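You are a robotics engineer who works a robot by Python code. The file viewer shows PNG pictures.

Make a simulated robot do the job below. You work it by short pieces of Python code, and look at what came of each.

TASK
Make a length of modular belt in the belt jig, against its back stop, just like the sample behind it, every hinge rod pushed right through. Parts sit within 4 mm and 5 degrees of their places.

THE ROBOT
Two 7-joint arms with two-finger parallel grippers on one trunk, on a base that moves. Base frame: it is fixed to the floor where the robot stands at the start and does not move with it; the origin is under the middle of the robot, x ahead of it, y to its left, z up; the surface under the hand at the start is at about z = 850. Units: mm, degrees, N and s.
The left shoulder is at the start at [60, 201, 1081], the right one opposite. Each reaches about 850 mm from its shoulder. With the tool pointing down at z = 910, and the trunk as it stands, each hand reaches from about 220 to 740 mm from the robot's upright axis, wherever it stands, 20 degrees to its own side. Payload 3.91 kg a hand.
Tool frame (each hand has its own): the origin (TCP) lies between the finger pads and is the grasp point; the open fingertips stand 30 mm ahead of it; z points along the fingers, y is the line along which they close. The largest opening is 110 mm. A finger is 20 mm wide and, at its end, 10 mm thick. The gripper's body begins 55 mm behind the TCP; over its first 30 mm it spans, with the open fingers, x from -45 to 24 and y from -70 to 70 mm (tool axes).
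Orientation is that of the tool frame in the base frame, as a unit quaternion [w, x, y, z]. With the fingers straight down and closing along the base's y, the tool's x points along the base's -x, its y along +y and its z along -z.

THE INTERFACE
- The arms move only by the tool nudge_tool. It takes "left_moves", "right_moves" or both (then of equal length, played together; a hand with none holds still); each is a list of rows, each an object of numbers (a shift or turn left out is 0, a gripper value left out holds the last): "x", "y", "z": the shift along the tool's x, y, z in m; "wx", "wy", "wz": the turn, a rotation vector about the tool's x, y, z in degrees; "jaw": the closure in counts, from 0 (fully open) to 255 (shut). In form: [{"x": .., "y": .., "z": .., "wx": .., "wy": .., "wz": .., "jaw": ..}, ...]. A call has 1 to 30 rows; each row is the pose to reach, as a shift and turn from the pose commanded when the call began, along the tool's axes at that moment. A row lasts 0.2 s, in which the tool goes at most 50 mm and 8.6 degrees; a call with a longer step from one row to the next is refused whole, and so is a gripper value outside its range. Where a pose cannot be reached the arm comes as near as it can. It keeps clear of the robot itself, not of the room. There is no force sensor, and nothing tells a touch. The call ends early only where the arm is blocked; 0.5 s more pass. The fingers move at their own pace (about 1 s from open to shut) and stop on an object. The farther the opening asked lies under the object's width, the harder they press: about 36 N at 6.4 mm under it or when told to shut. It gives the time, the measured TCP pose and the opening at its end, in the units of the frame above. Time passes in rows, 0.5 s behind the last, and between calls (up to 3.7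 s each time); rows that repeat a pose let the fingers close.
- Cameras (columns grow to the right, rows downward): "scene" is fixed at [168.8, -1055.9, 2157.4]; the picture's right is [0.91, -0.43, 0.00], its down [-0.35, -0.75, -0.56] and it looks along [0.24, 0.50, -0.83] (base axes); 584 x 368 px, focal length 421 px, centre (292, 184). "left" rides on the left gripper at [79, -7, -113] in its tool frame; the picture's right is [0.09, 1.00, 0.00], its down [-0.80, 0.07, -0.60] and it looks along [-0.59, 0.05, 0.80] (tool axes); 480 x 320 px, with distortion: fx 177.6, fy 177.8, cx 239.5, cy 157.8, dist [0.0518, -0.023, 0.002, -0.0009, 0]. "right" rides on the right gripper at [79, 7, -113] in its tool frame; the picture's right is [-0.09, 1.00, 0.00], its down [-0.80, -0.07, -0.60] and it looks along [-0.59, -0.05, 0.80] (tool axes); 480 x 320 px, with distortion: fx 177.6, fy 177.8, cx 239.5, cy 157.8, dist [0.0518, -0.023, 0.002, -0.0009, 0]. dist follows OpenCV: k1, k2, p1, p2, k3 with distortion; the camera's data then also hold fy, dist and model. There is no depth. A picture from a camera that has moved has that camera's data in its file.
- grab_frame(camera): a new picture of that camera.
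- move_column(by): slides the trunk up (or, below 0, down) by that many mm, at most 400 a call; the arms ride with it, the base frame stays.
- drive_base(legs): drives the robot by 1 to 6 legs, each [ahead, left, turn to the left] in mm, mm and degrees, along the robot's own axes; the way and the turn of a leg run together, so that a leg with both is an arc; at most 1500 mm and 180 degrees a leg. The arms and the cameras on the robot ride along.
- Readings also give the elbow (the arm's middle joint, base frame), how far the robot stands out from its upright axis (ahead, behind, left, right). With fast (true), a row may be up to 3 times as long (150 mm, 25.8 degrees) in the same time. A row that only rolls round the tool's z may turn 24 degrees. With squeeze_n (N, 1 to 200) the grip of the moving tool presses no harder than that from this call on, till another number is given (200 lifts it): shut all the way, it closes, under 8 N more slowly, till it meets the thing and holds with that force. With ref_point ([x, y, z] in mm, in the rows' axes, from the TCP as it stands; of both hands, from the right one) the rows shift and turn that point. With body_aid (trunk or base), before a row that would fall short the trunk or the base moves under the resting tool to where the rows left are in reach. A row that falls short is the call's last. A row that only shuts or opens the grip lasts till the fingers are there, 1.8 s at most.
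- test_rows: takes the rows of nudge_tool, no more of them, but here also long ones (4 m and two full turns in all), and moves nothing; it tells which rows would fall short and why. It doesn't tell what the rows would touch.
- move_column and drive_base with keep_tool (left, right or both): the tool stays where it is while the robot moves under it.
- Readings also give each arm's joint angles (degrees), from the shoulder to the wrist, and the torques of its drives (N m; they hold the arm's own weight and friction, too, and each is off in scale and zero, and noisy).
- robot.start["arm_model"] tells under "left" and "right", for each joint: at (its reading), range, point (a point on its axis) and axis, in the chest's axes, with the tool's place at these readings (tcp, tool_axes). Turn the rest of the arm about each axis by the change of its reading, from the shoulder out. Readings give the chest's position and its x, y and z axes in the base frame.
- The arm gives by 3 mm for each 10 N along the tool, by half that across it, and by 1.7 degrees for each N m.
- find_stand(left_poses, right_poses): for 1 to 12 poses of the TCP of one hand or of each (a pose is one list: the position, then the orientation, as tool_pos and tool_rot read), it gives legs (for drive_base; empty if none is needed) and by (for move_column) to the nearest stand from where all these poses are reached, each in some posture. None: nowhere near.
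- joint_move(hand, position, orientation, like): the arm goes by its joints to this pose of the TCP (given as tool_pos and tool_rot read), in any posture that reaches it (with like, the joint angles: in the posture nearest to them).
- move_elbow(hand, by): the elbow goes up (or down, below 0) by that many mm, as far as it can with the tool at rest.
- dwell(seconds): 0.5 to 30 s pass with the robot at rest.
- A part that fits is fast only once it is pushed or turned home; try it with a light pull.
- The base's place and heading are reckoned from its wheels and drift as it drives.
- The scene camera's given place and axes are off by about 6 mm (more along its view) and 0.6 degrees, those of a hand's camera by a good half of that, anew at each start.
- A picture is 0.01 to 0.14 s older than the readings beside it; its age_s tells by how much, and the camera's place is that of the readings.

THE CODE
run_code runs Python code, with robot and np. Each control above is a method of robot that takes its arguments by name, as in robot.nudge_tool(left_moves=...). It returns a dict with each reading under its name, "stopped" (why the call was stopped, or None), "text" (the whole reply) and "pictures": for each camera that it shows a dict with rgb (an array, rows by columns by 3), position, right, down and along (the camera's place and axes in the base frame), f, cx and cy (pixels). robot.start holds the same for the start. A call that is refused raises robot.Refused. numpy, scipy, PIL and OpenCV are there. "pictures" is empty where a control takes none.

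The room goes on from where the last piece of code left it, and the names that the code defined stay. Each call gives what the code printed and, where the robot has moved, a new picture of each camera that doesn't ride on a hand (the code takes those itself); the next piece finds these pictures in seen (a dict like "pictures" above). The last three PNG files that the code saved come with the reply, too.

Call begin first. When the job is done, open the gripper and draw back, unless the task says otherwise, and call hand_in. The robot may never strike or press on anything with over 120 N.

Request:
begin()

```text
The code runs in /workdir/runs/start0.
time: 0.0
left_tool_pos: [307.4, 30.6, 1192.4]
left_tool_rot: [-0.001, 0.0, 1.0, 0.0]
left_gripper_width: 110.1
left_joint angles: [-37.7, 11.6, 11.6, 95.8, -15.2, 88.5, 51.8]
left_joint torques: [-1.84, -5.4, 2.25, -6.51, 0.0, 0.05, 0.07]
left_elbow: [113.7, 275.6, 1405.1]
right_tool_pos: [256.1, -534.3, 1113.1]
right_tool_rot: [-0.001, 0.0, 1.0, 0.001]
right_gripper_width: 109.9
right_joint angles: [48.5, -1.7, -1.1, 92.0, -13.4, 74.6, -47.7]
right_joint torques: [-2.38, -9.85, 2.14, -5.52, -0.22, 0.04, 0.12]
right_elbow: [51.7, -307.2, 1402.7]
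trunk travel left (down, up): [-525.0, 65.0]
robot x, y, heading: [-0.6, 0.8, -0.0]
stands out: [360.0, 287.0, 347.0, 604.0]
chest position: [0.6, -1.5, 1080.5]
chest axes: [[1.0, 0.0, -0.0009], [0.0, 1.0, 0.0009], [0.0009, -0.0009, 1.0]]
at 0 s; pictures: scene
```

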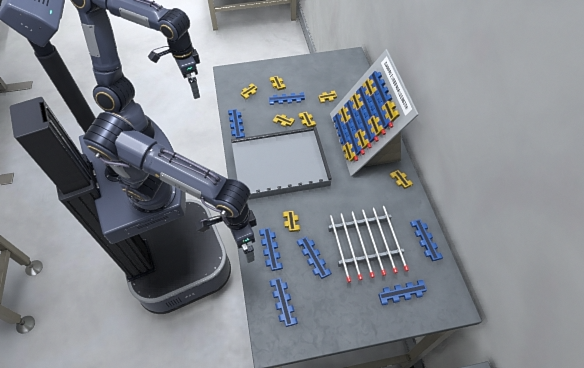

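```python
from PIL import Image
import cv2, json
print(robot.start.keys())
print(robot.start['arm_model'])
def save(p,name,s=2):
    im=Image.fromarray(p['rgb']); im=im.resize((im.width*s,im.height*s),Image.LANCZOS); im.save(name)
for c in ['scene','left','right']:
    r=robot.grab_frame(camera=c)
    p=r['pictures'][c]
    print({k:v for k,v in p.items() if k!='rgb'})
    save(p,c+'.png',3)
print(r['text'])
```

```text
dict_keys(['stopped', 'text', 'time', 'left_tool_pos', 'left_tool_rot', 'left_gripper_width', 'left_joint angles', 'left_joint torques', 'left_elbow', 'right_tool_pos', 'right_tool_rot', 'right_gripper_width', 'right_joint angles', 'right_joint torques', 'right_elbow', 'trunk travel left (down, up)', 'robot x, y, heading', 'stands out', 'chest position', 'chest axes', 'pictures', 'arm_model'])
{'left': {'at': [-37.69, 11.55, 11.57, 95.8, -15.21, 88.49, 51.84], 'range': [[-129.0, 129.0], [-84.0, 118.0], [-147.0, 147.0], [2.0, 152.0], [-164.0, 164.0], [-115.0, 115.0], [-172.0, 172.0]], 'point': [[59.2, 147.0, -151.0], [59.0, 202.3, 0.1], [75.0, 224.8, 97.7], [112.3, 277.3, 325.4], [174.0, 198.8, 322.9], [305.0, 32.1, 317.5], [305.1, 32.0, 247.5]], 'axis': [[-0.0008, 0.3437, 0.9391], [0.6116, 0.7431, -0.2714], [-0.1576, -0.2218, -0.9623], [0.7547, 0.6014, -0.2622], [-0.6177, 0.786, 0.0251], [0.7863, 0.6179, 0.0001], [-0.0009, 0.001, 1.0]], 'slides': [False, False, False, False, False, False, False], 'tcp': [305.2, 31.9, 112.5], 'tool_axes': [[-1.0, 0.0, -0.0009], [0.0, 1.0, -0.0009], [0.0009, -0.001, -1.0]]}, 'right': {'at': [48.51, -1.71, -1.08, 92.01, -13.36, 74.58, -47.74], 'range': [[-129.0, 129.0], [-84.0, 118.0], [-147.0, 147.0], [2.0, 152.0], [-164.0, 164.0], [-115.0, 115.0], [-172.0, 172.0]], 'point': [[59.2, -145.4, -150.8], [59.0, -200.5, 0.4], [56.9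, -233.0, 96.5], [52.1, -308.9, 320.5], [116.8, -380.2, 294.1], [254.4, -531.6, 237.9], [254.4, -531.7, 167.9]], 'axis': [[0.0008, 0.3421, -0.9397], [0.7489, 0.6225, 0.2273], [-0.0207, -0.3209, 0.9469], [0.7613, 0.6089, 0.223], [0.6484, -0.7138, -0.2647], [0.7402, 0.6724, 0.0001], [0.0009, -0.0008, -1.0]], 'slides': [False, False, False, False, False, False, False], 'tcp': [254.6, -531.8, 32.9], 'tool_axes': [[-1.0, 0.0, -0.0009], [0.0, 1.0, -0.0008], [0.0009, -0.0008, -1.0]]}}
{'position': array([  168.8, -1055.9,  2157.4]), 'right': array([ 0.9051, -0.4252,  0.    ]), 'down': array([-0.3536, -0.7527, -0.5554]), 'along': array([ 0.2361,  0.5027, -0.8316]), 'f': 421.2, 'cx': 292.0, 'cy': 184.0, 'age_s': 0.083}
{'position': array([ 228.3,   22.5, 1306.1]), 'right': array([-0.088 ,  0.9961,  0.002 ]), 'down': array([0.8015, 0.0696, 0.5938]), 'along': array([ 0.5914,  0.0538, -0.8046]), 'f': 177.6, 'cx': 239.5, 'cy': 157.8, 'fy': 177.8, 'dist': array([ 0.0518, -0.023 ,  0.002 , -0.0009,  0.    ]), 'model': 'radial', 'age_s': 0.099}
{'position': array([ 179.2, -526.5, 1224.4]), 'right': array([8.760e-02, 9.961e-01, 7.000e-04]), 'down': array([ 0.8011, -0.0708,  0.5942]), 'along': array([ 0.592 , -0.0515, -0.8043]), 'f': 177.6, 'cx': 239.5, 'cy': 157.8, 'fy': 177.8, 'dist': array([ 0.0518, -0.023 ,  0.002 , -0.0009,  0.    ]), 'model': 'radial', 'age_s': 0.095}
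taken
at 0 s; pictures: scene.png, left.png, right.png
```

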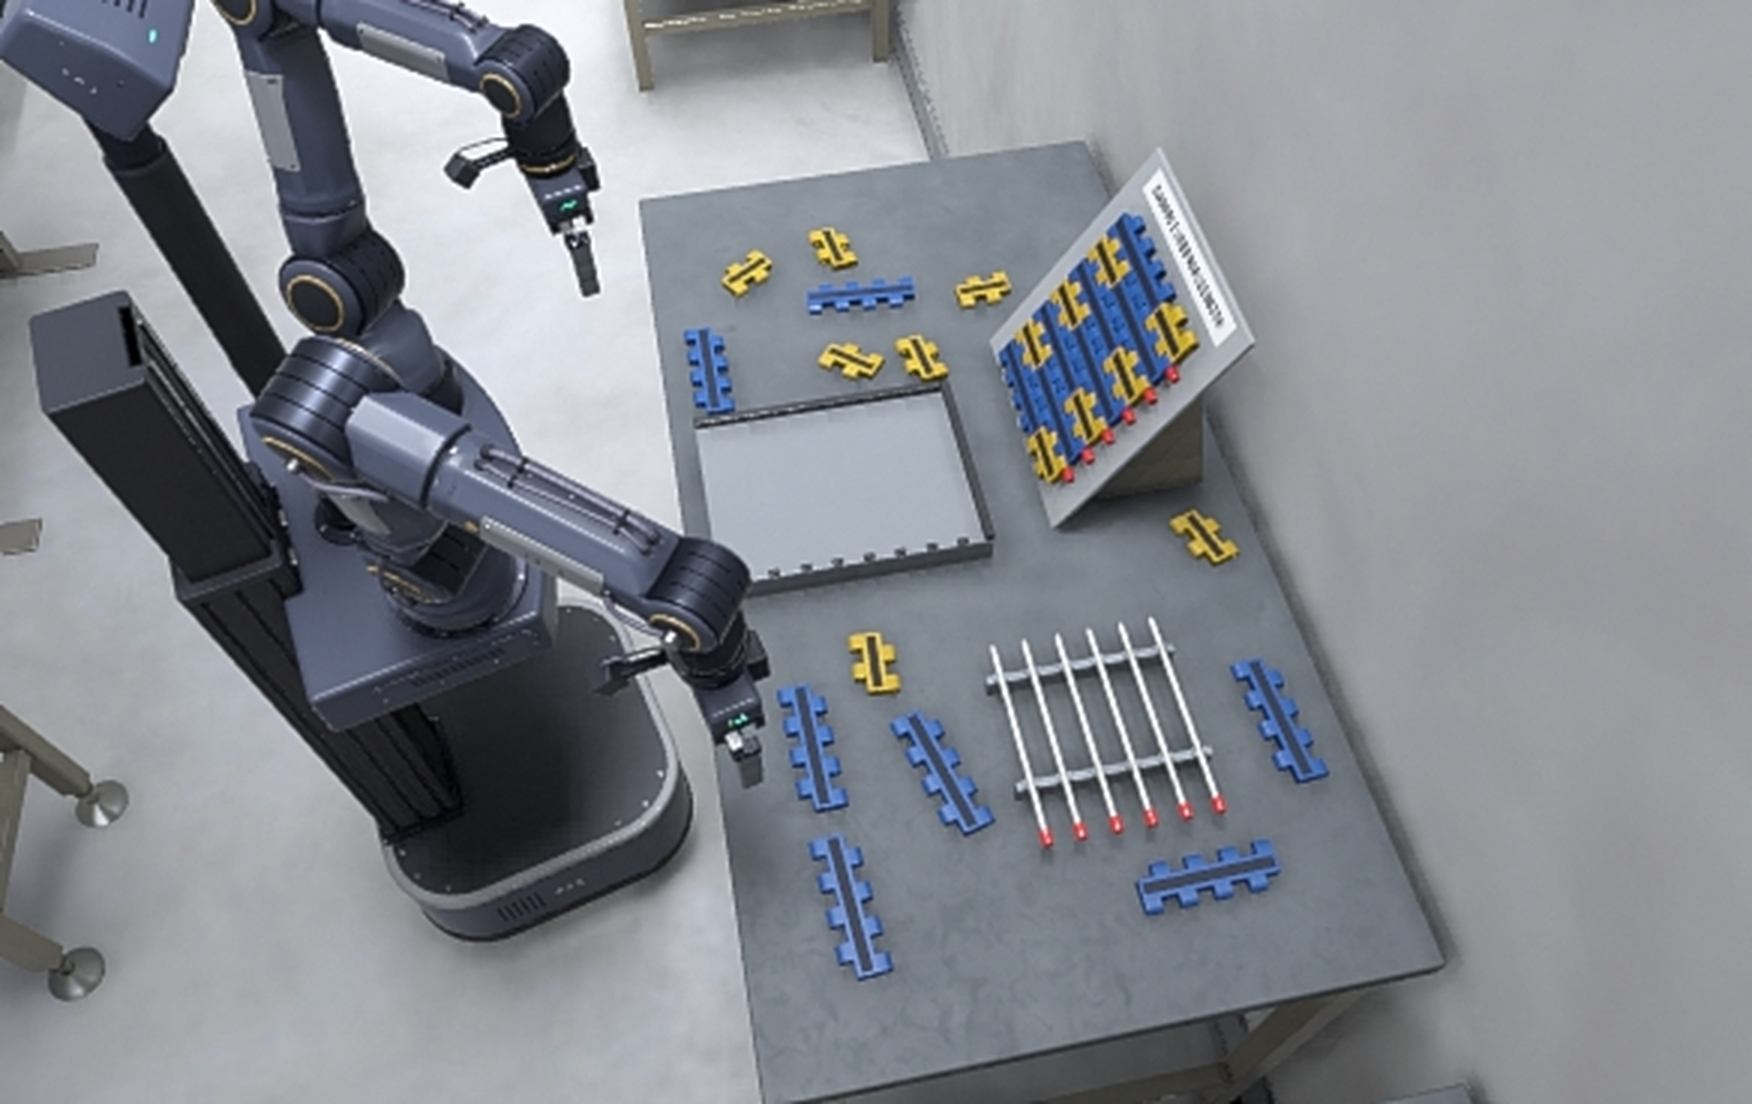

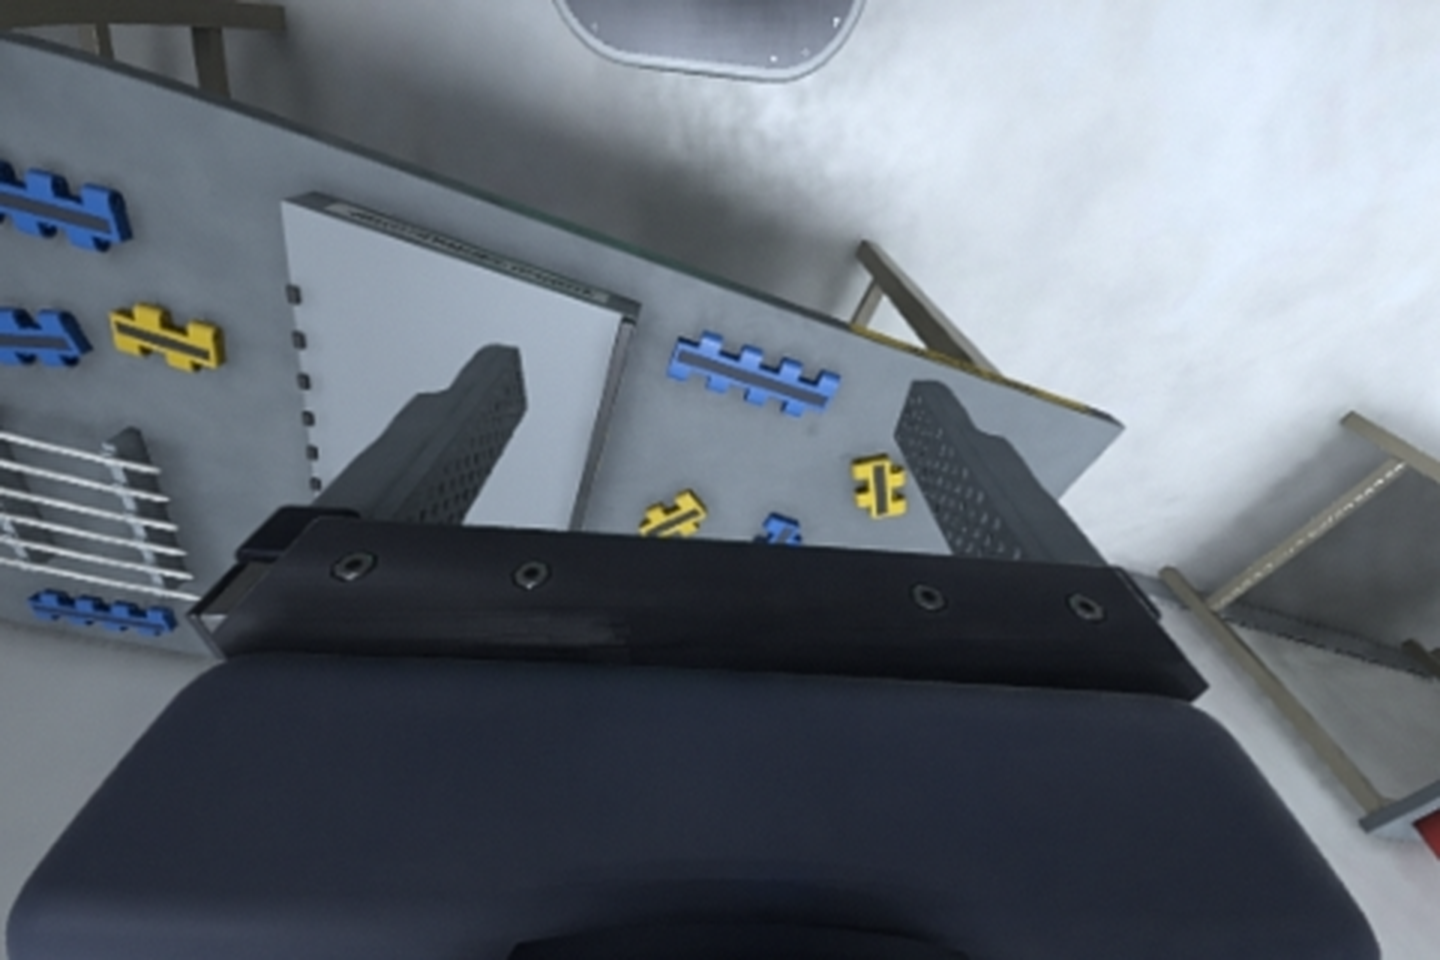

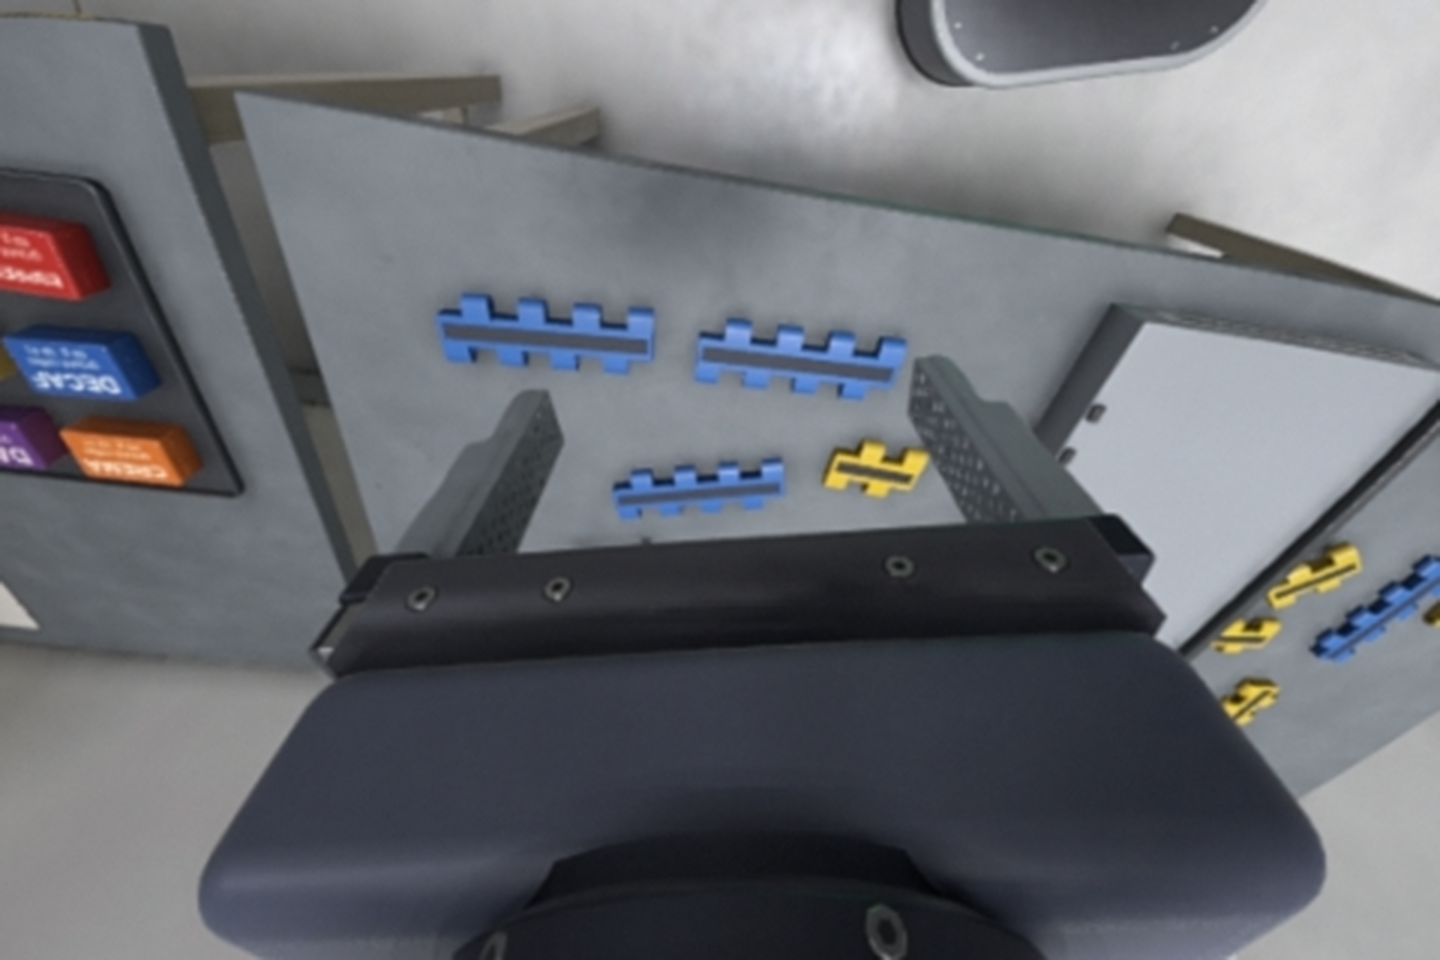

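```python
from scipy.spatial.transform import Rotation as Rot
def cam_R(p):
    R=np.array([p['right'],p['down'],p['along']],float)
    u,s,vt=np.linalg.svd(R); return u@vt
def proj(p,P):
    P=np.asarray(P,float); sh=P.shape[:-1]; P=P.reshape(-1,3)
    q=(P-p['position'])@cam_R(p).T
    x=q[:,0]/q[:,2]; y=q[:,1]/q[:,2]
    bad=q[:,2]<=1
    if 'dist' in p:
        k1,k2,p1,p2,k3=p['dist']; r2=x*x+y*y
        bad|=r2>3.2
        d=1+k1*r2+k2*r2*r2+k3*r2**3
        x,y=x*d+2*p1*x*y+p2*(r2+2*x*x), y*d+p1*(r2+2*y*y)+2*p2*x*y
    uv=np.stack([p['f']*x+p['cx'],p.get('fy',p['f'])*y+p['cy']],-1)
    uv[bad]=-1e4
    return uv.reshape(sh+(2,))
def ray(p,uv):
    uv=np.asarray(uv,float).reshape(-1,2)
    x=(uv[:,0]-p['cx'])/p['f']; y=(uv[:,1]-p['cy'])/p.get('fy',p['f'])
    if 'dist' in p:
        k1,k2,p1,p2,k3=p['dist']; x0,y0=x.copy(),y.copy()
        for i in range(20):
            r2=x*x+y*y; d=1+k1*r2+k2*r2*r2+k3*r2**3
            x=(x0-2*p1*x*y-p2*(r2+2*x*x))/d; y=(y0-p1*(r2+2*y*y)-2*p2*x*y)/d
    d=np.stack([x,y,np.ones_like(x)],-1)@cam_R(p)
    return d/np.linalg.norm(d,axis=1,keepdims=True)
def back(p,uv,z):
    d=ray(p,uv); t=(z-p['position'][2])/d[:,2]
    return np.squeeze(p['position']+d*t[:,None])
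def ortho(p,x0,x1,y0,y1,z,s=1.0,grid=50,name=None):
    # picture: up = +x, left = +y
    xs=x1-(np.arange(int((x1-x0)*s))+.5)/s; ys=y1-(np.arange(int((y1-y0)*s))+.5)/s
    X,Y=np.meshgrid(xs,ys,indexing='ij')
    uv=proj(p,np.stack([X,Y,np.full_like(X,z)],-1)).astype(np.float32)
    im=cv2.remap(p['rgb'],uv[...,0],uv[...,1],cv2.INTER_CUBIC)
    if grid:
        ov=im.copy()
        for x in np.arange(np.ceil(x0/grid)*grid,x1,grid):
            r=int((x1-x)*s); cv2.line(ov,(0,r),(im.shape[1],r),(0,255,0),1)
        for y in np.arange(np.ceil(y0/grid)*grid,y1,grid):
            c=int((y1-y)*s); cv2.line(ov,(c,0),(c,im.shape[0]),(0,255,0),1)
        im=cv2.addWeighted(ov,.3,im,.7,0)
        for x in np.arange(np.ceil(x0/grid)*grid,x1,grid):
            r=int((x1-x)*s); cv2.putText(im,str(int(x)),(2,r-2),0,.4,(255,255,0),1)
        for y in np.arange(np.ceil(y0/grid)*grid,y1,grid):
            c=int((y1-y)*s); cv2.putText(im,str(int(y)),(c+2,12),0,.4,(255,255,0),1)
    if name: Image.fromarray(im).save(name)
    return im
S0=robot.grab_frame(camera='scene')['pictures']['scene']
L0=robot.grab_frame(camera='left')['pictures']['left']
R0=robot.grab_frame(camera='right')['pictures']['right']
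ortho(S0,100,1100,-950,550,855,1.0,name='o.png');
im=Image.fromarray(S0['rgb'][40:185,315:430]).resize((115*8,145*8),Image.BICUBIC); im.save('s.png')
```

```text
at 0 s; pictures: o.png, s.png
```

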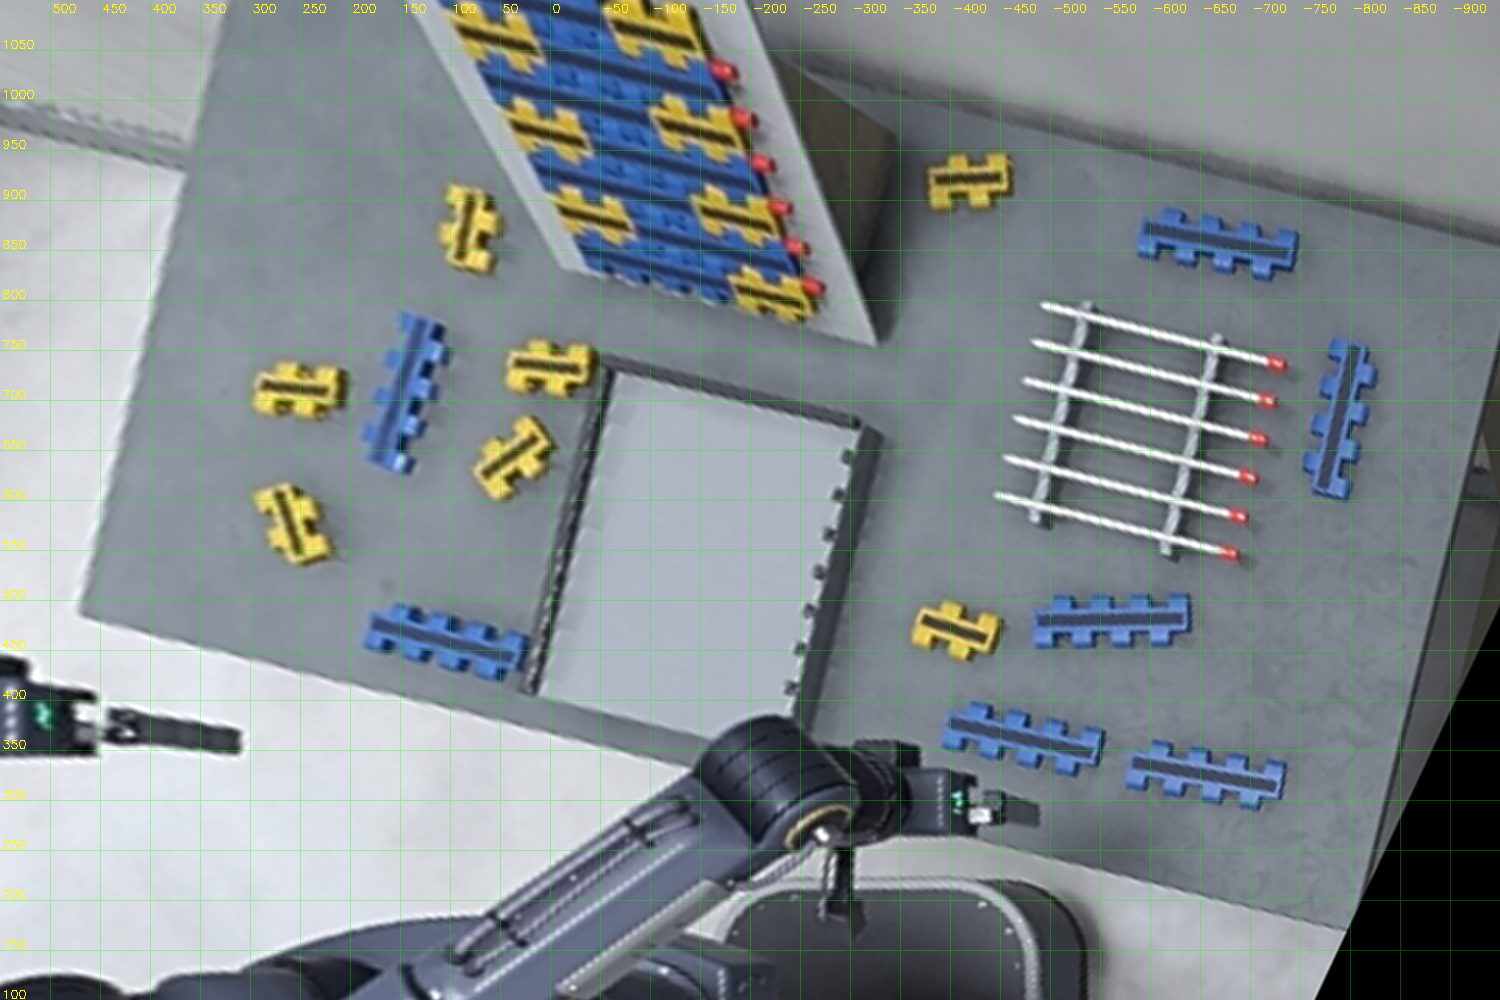

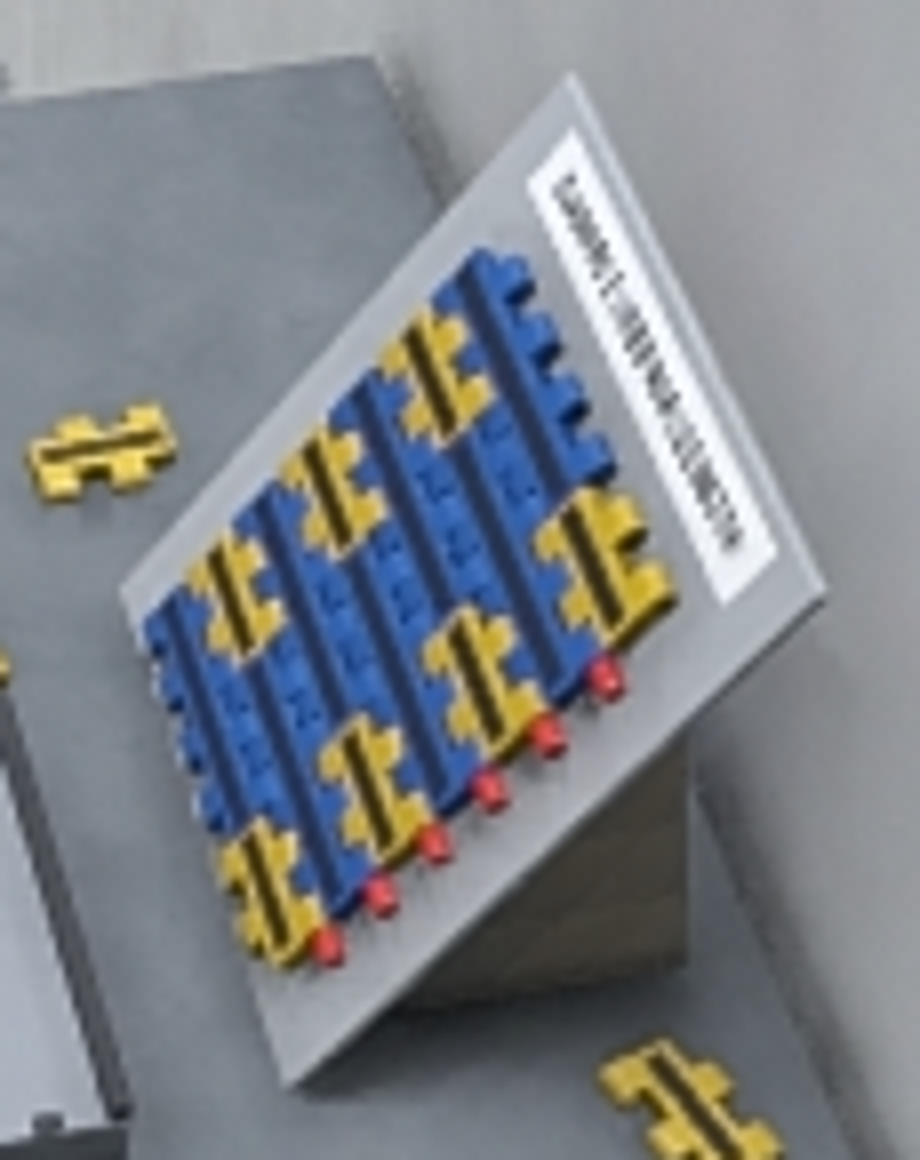

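```python
import time
ST={'r':robot.start}
def upd(r):
    if 'left_tool_pos' in r: ST['r']=r
    return r
def q2R(q): return Rot.from_quat([q[1],q[2],q[3],q[0]]).as_matrix()
def R2q(R):
    q=Rot.from_matrix(R).as_quat(); return [float(q[3]),float(q[0]),float(q[1]),float(q[2])]
def pose(h):
    r=ST['r']; return np.array(r[h+'_tool_pos'],float), q2R(r[h+'_tool_rot'])
RD=np.diag([-1.,1,-1])
def Rz(a): return Rot.from_euler('z',a,degrees=True).as_matrix()
def Ry(a): return Rot.from_euler('y',a,degrees=True).as_matrix()
def Rx(a): return Rot.from_euler('x',a,degrees=True).as_matrix()
def Rdown(yaw=0,pitch=0,roll=0):
    # pitch>0 : fingers lean ahead (away from camera side)
    return Rz(yaw)@Ry(-pitch)@Rx(roll)@RD
def mkrows(p0,R0_,wps,step=40,astep=7.5,jaw=None):
    rows=[]; pp,RR=p0,R0_
    for (p,R) in wps:
        p=np.asarray(p,float)
        rv=Rot.from_matrix(RR.T@R).as_rotvec()
        n=int(max(1,np.ceil(np.linalg.norm(p-pp)/step),np.ceil(np.degrees(np.linalg.norm(rv))/astep)))
        for i in range(1,n+1):
            pi=pp+(p-pp)*i/n; Ri=RR@Rot.from_rotvec(rv*i/n).as_matrix()
            d=R0_.T@(pi-p0)/1000; w=np.degrees(Rot.from_matrix(R0_.T@Ri).as_rotvec())
            row=dict(x=float(d[0]),y=float(d[1]),z=float(d[2]),wx=float(w[0]),wy=float(w[1]),wz=float(w[2]))
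            if jaw is not None: row['jaw']=int(jaw)
            rows.append(row)
        pp,RR=p,R
    return rows
def test(h,wps):
    p0,R0_=pose(h); rows=mkrows(p0,R0_,wps,step=150,astep=30)
    return robot.test_rows(**{h+'_moves':rows})['text']
def go(h,p,R=None,step=40,astep=7.5,jaw=None,quiet=False,**kw):
    p0,R0_=pose(h)
    if R is None: R=R0_
    rows=mkrows(p0,R0_,[(p,R)],step,astep,jaw)
    if len(rows)>30:
        rv=Rot.from_matrix(R0_.T@R).as_rotvec()
        go(h,(p0+np.asarray(p))/2,R0_@Rot.from_rotvec(rv/2).as_matrix(),step,astep,jaw,True,**kw)
        return go(h,p,R,step,astep,jaw,quiet,**kw)
    r=upd(robot.nudge_tool(**{h+'_moves':rows},**kw))
    p1,R1=pose(h); e=p1-np.asarray(p); ea=np.degrees(np.linalg.norm(Rot.from_matrix(R.T@R1).as_rotvec()))
    if r['stopped'] or not quiet: print(h,'at',p1,'err',e.round(1),'ang',round(ea,2),'w',r[h+'_gripper_width'],'stop',r['stopped'])
    return r
PICS=[]
def snap(h,name=None,s=3):
    r=robot.grab_frame(camera=h); p=r['pictures'][h]
    if h!='scene':
        p['tp'],p['tR']=pose(h); p['hand']=h; p['base']=ST['r']['robot x, y, heading']
    p['id']=len(PICS); PICS.append(p)
    if name:
        im=Image.fromarray(p['rgb'])
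        if h!='scene': im=im.crop((0,0,480,230)).rotate(180)
        im.resize((im.width*s,im.height*s),Image.BICUBIC).save(name)
    return p
print(test('left',[([500,-100,1150],Rdown(-14,0))]))
r=go('left',[500,-100,1150],Rdown(-14,0))
print(r['text']); print(r['pictures'].keys())
p=snap('left','a.png')
print(test('left',[([600,-130,1150],Rdown(-14,45))]))
```

```text
every row is in reach
left at [ 499.2  -99.  1150.9] err [-0.8  1.   0.9] ang 0.38 w 110.1 stop None
time: 2.4
left_tool_pos: [499.2, -99.0, 1150.9]
left_tool_rot: [0.003, 0.121, 0.993, 0.001]
left_gripper_width: 110.1
left_joint angles: [-36.8, 52.5, 10.2, 47.1, -22.7, 94.8, 30.9]
left_joint torques: [-4.83, -15.35, 2.37, -6.48, 0.0, 0.13, 0.04]
left_elbow: [275.5, 119.3, 1330.4]
right_tool_pos: [256.3, -534.5, 1112.9]
right_tool_rot: [-0.001, 0.0, 1.0, 0.001]
right_gripper_width: 109.9
right_joint angles: [48.5, -1.8, -1.1, 92.1, -13.4, 74.6, -47.8]
right_joint torques: [-2.56, -9.6, 2.12, -5.26, -0.19, 0.03, 0.11]
right_elbow: [51.7, -307.2, 1402.7]
left joints allow a turn about the tool's z of: [210.0, -150.0]
trunk travel left (down, up): [-525.0, 65.0]
robot x, y, heading: [-0.6, 0.8, -0.0]
stands out: [550.0, 287.0, 297.0, 604.0]
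chest position: [1.6, -2.3, 1080.1]
chest axes: [[1.0, 0.0, -0.0015], [0.0, 1.0, 0.0013], [0.0015, -0.0013, 1.0]]
dict_keys([])
every row is in reach
at 2 s; pictures: scene, a.png
```

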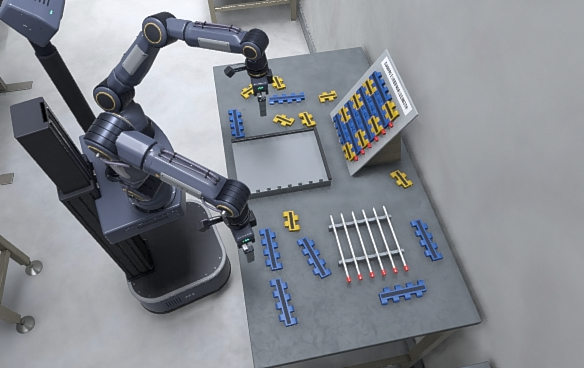

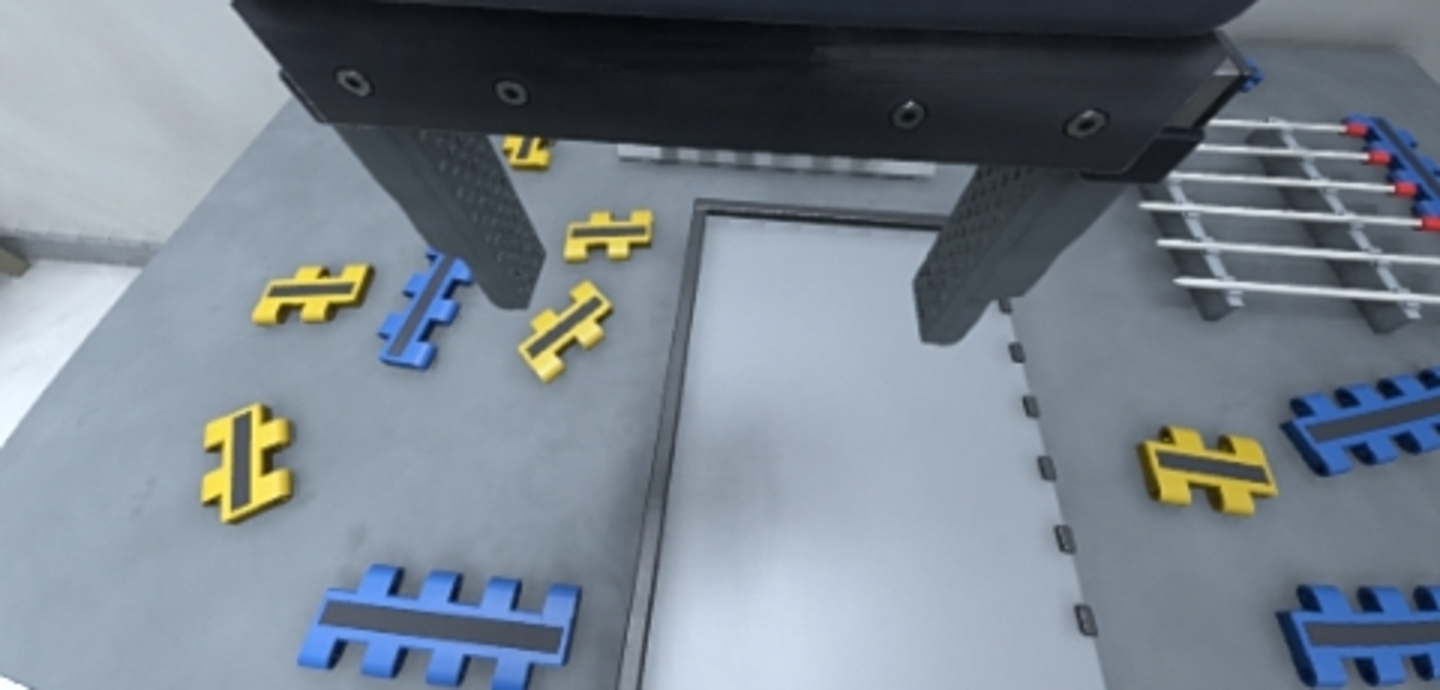

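```python
r=go('left',[690,-130,1160],Rdown(-14,40))
p=snap('left','a.png')
print(r['text'])
```

```text
left at [ 692.6 -131.3 1158.8] err [ 2.6 -1.3 -1.2] ang 0.73 w 110.1 stop None
time: 4.2
left_tool_pos: [692.6, -131.3, 1158.8]
left_tool_rot: [0.334, 0.114, 0.935, -0.044]
left_gripper_width: 110.1
left_joint angles: [-34.9, 66.0, 3.5, 27.3, -34.6, 61.9, 24.7]
left_joint torques: [-5.38, -18.81, 1.21, -6.7, -0.33, -0.7, 0.12]
left_elbow: [311.9, 84.9, 1272.0]
right_tool_pos: [256.0, -534.4, 1113.0]
right_tool_rot: [-0.001, 0.0, 1.0, 0.001]
right_gripper_width: 109.9
right_joint angles: [48.5, -1.9, -1.1, 92.1, -13.3, 74.6, -47.8]
right_joint torques: [-2.79, -9.58, 2.23, -5.27, -0.19, 0.02, 0.16]
right_elbow: [54.7, -310.7, 1397.6]
left joints allow a turn about the tool's z of: [200.0, -150.0]
trunk travel left (down, up): [-525.0, 65.0]
robot x, y, heading: [-0.6, 0.8, -0.0]
stands out: [733.0, 287.0, 296.0, 604.0]
chest position: [1.8, -2.4, 1080.1]
chest axes: [[1.0, 0.0, -0.0016], [0.0, 1.0, 0.0014], [0.0016, -0.0014, 1.0]]
at 4 s; pictures: scene, a.png
```

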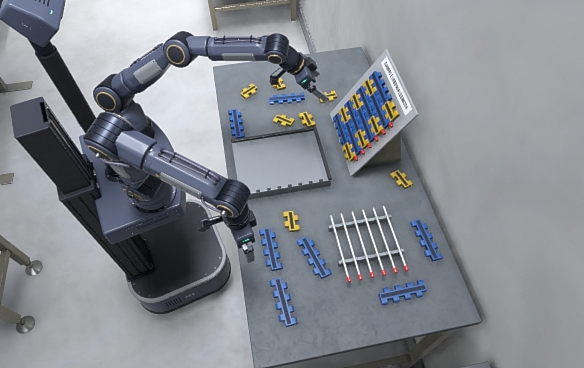

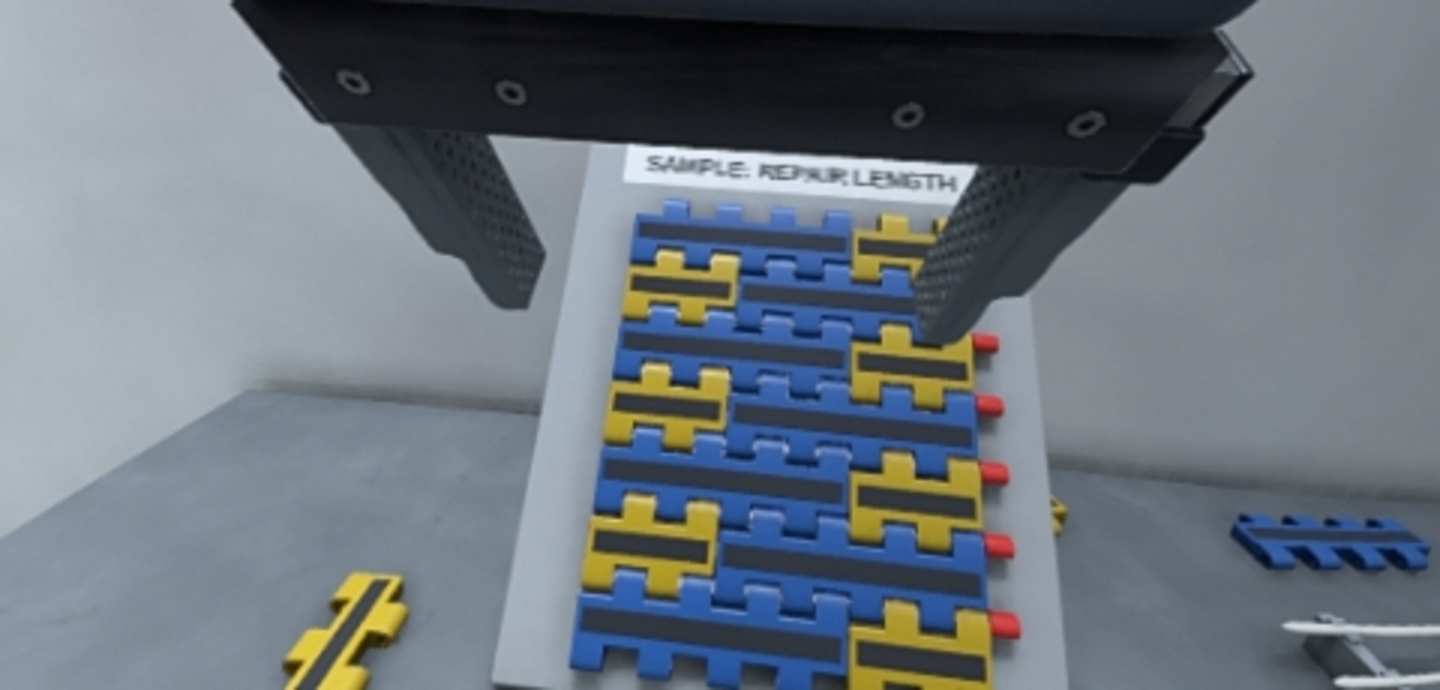

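```python
r=go('left',[700,-170,1100],Rdown(-14,30))
p=snap('left','a.png')
r=go('left',[640,-220,1000],Rdown(-14,0))
p=snap('left','b.png')
r=go('left',[330,-100,1000],Rdown(-14,15))
p=snap('left','c.png')
```

```text
left at [ 694.3 -155.1 1125.5] err [-5.7 14.9 25.5] ang 4.57 w 110.1 stop None
left at [ 691.7 -154.6 1120.4] err [ 51.7  65.4 120.4] ang 33.6 w 110.1 stop None
left at [ 326.6  -97.7 1000.5] err [-3.4  2.3  0.5] ang 0.14 w 110.1 stop None
at 9 s; pictures: scene, a.png, b.png, c.png
```

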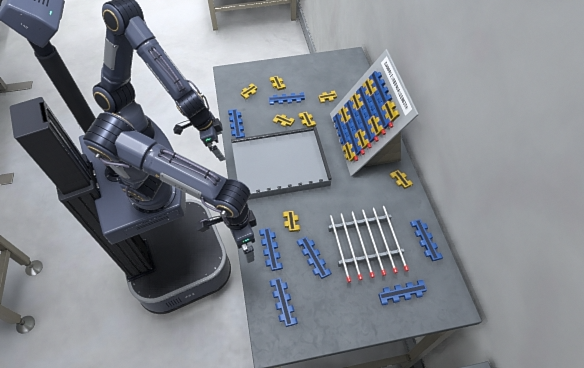

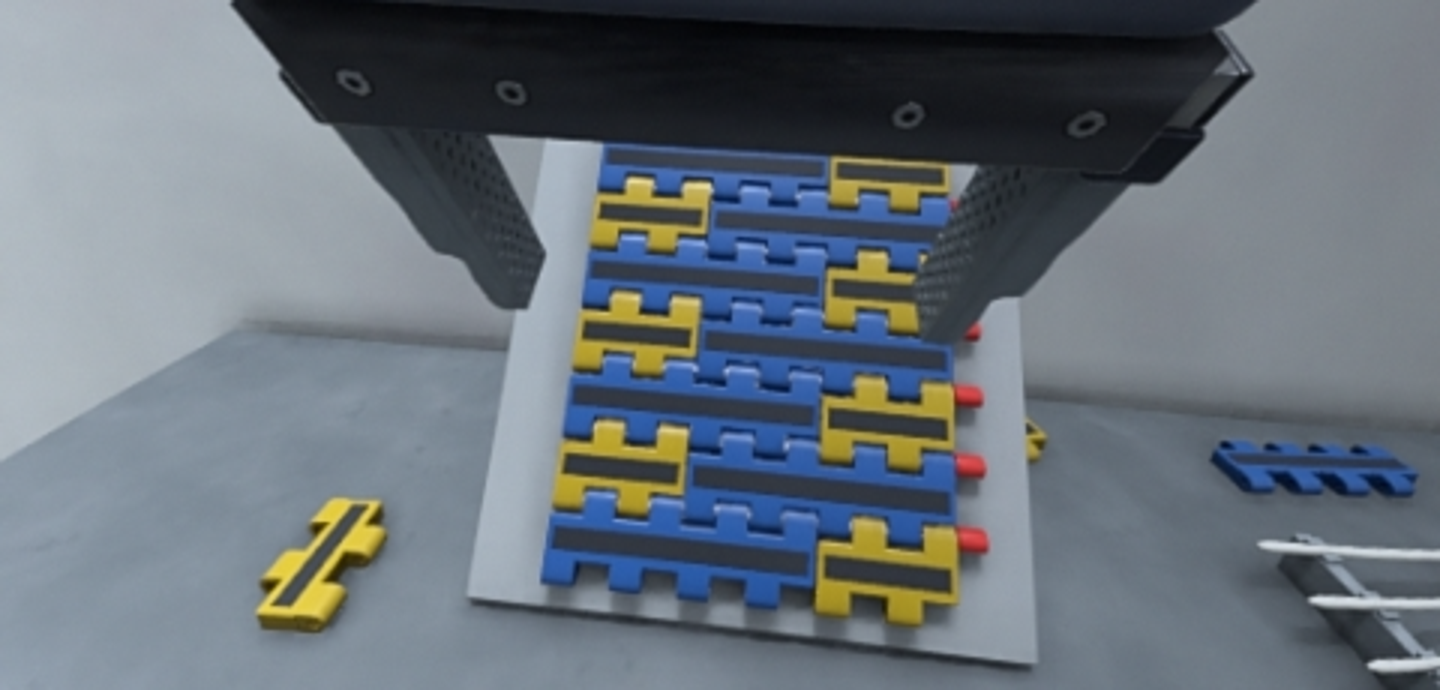

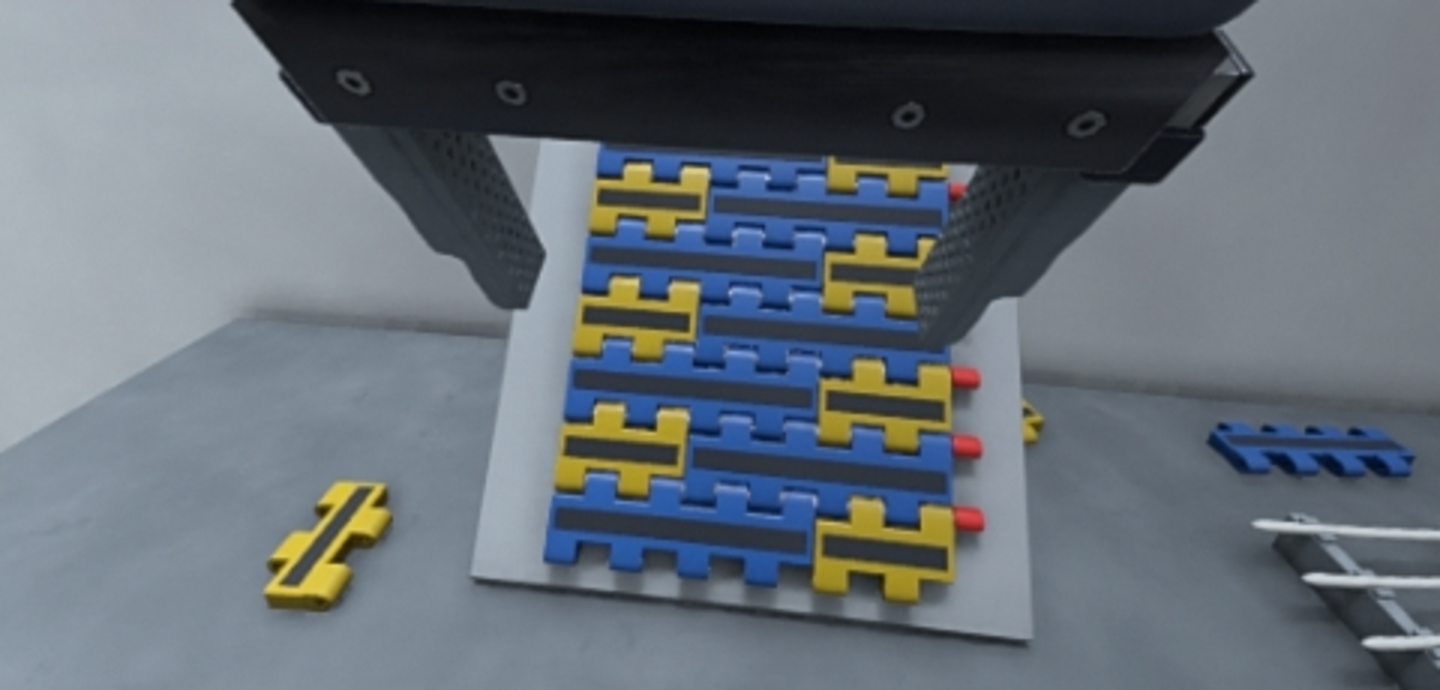

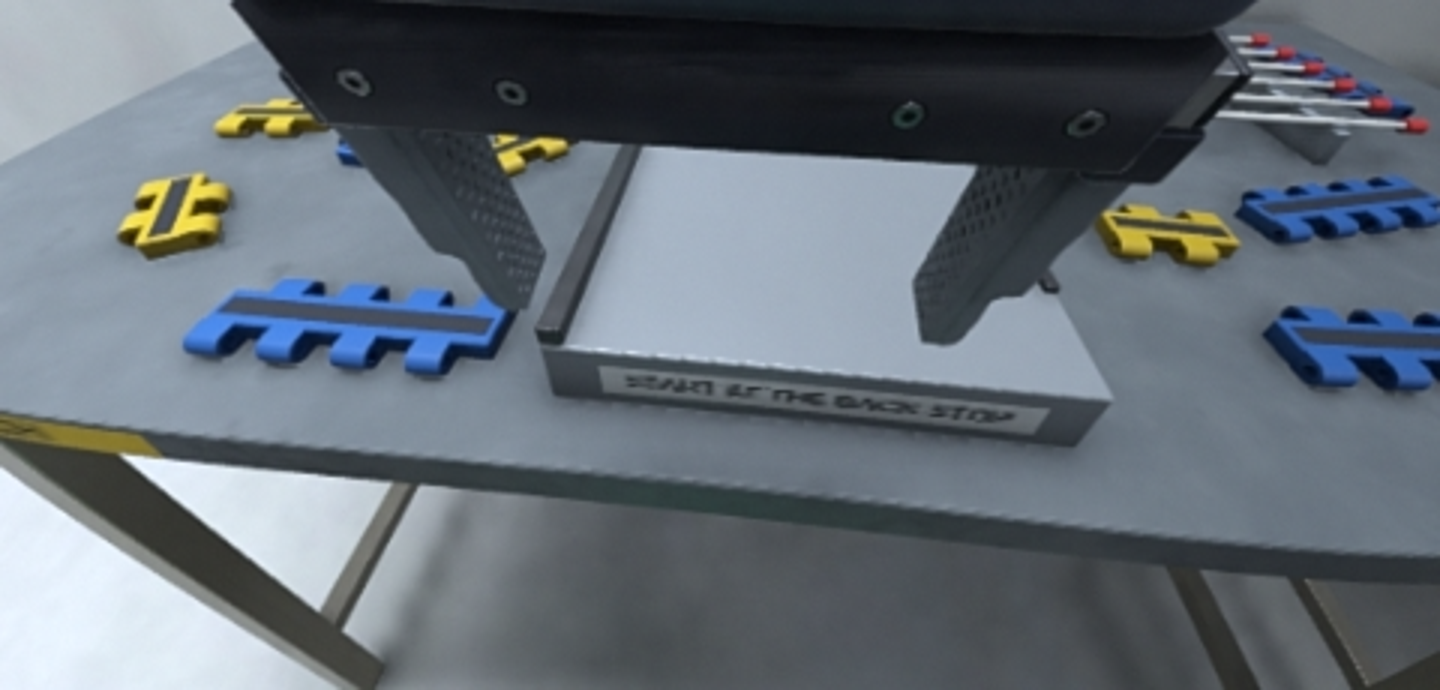

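```python
class Short(Exception): pass
_go=go
def go(h,p,R=None,step=40,astep=7.5,jaw=None,quiet=False,tol=8,**kw):
    p=np.asarray(p,float)
    p0,R0_=pose(h)
    if R is None: R=R0_
    rows=mkrows(p0,R0_,[(p,R)],step,astep,jaw)
    if len(rows)>30:
        rv=Rot.from_matrix(R0_.T@R).as_rotvec()
        go(h,(p0+p)/2,R0_@Rot.from_rotvec(rv/2).as_matrix(),step,astep,jaw,True,tol,**kw)
        return go(h,p,R,step,astep,jaw,quiet,tol,**kw)
    r=upd(robot.nudge_tool(**{h+'_moves':rows},**kw))
    p1,R1=pose(h); e=p1-p; ea=np.degrees(np.linalg.norm(Rot.from_matrix(R.T@R1).as_rotvec()))
    if r['stopped'] or not quiet: print(h,'at',p1,'err',e.round(1),'ang',round(ea,2),'w',r[h+'_gripper_width'],'stop',r['stopped'])
    if r['stopped'] or np.linalg.norm(e)>tol or ea>3: 
        print(r['text']); raise Short(str(e))
    return r
go('left',[380,50,1100],Rdown(-14,0))
for pp,RR in [([220,-520,1020],Rdown(90,45)),([220,-480,1020],Rdown(110,40)),([250,-520,1020],Rdown(90,30))]:
    print(test('right',[(pp,RR)]))
```

```text
left at [ 382.2   48.8 1100. ] err [ 2.2 -1.2  0. ] ang 0.44 w 110.1 stop None
every row is in reach
every row is in reach
every row is in reach
at 11 s; pictures: scene
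```

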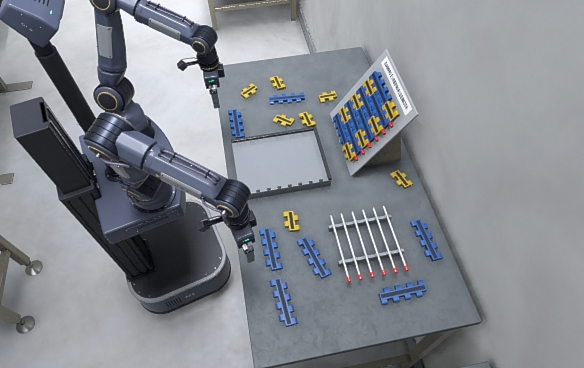

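```python
go('right',[220,-520,1020],Rdown(90,45))
pa=snap('right','a.png')
go('right',[260,-420,1020],Rdown(120,40))
pb=snap('right','b.png')
print(ST['r']['text'])
```

```text
right at [ 219.7 -517.7 1018.2] err [-0.3  2.3 -1.8] ang 0.21 w 109.9 stop None
right at [ 260.  -422.5 1023.5] err [ 0.  -2.5  3.5] ang 0.11 w 109.9 stop None
time: 15.8
left_tool_pos: [381.9, 49.2, 1100.2]
left_tool_rot: [-0.003, 0.124, 0.992, -0.001]
left_gripper_width: 110.1
left_joint angles: [-29.3, 20.9, 6.3, 99.3, -19.1, 73.1, 29.0]
left_joint torques: [-2.88, -8.64, 2.62, -5.91, 0.03, 0.03, 0.05]
left_elbow: [163.3, 254.6, 1397.1]
right_tool_pos: [260.0, -422.5, 1023.5]
right_tool_rot: [-0.172, 0.814, -0.47, -0.296]
right_gripper_width: 109.9
right_joint angles: [48.9, 16.3, 2.8, 95.3, -3.6, 92.6, -162.0]
right_joint torques: [-3.52, -12.81, 2.33, -4.2, 0.17, 1.04, 0.08]
right_elbow: [120.7, -378.7, 1362.3]
right joints allow a turn about the tool's z of: [360.0, -10.0]
trunk travel left (down, up): [-525.0, 65.0]
robot x, y, heading: [-0.6, 0.8, -0.0]
stands out: [437.0, 287.0, 323.0, 601.0]
chest position: [1.7, -0.2, 1080.2]
chest axes: [[1.0, -0.0001, -0.0014], [0.0001, 1.0, 0.001], [0.0014, -0.001, 1.0]]
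at 16 s; pictures: scene, a.png, b.png
```

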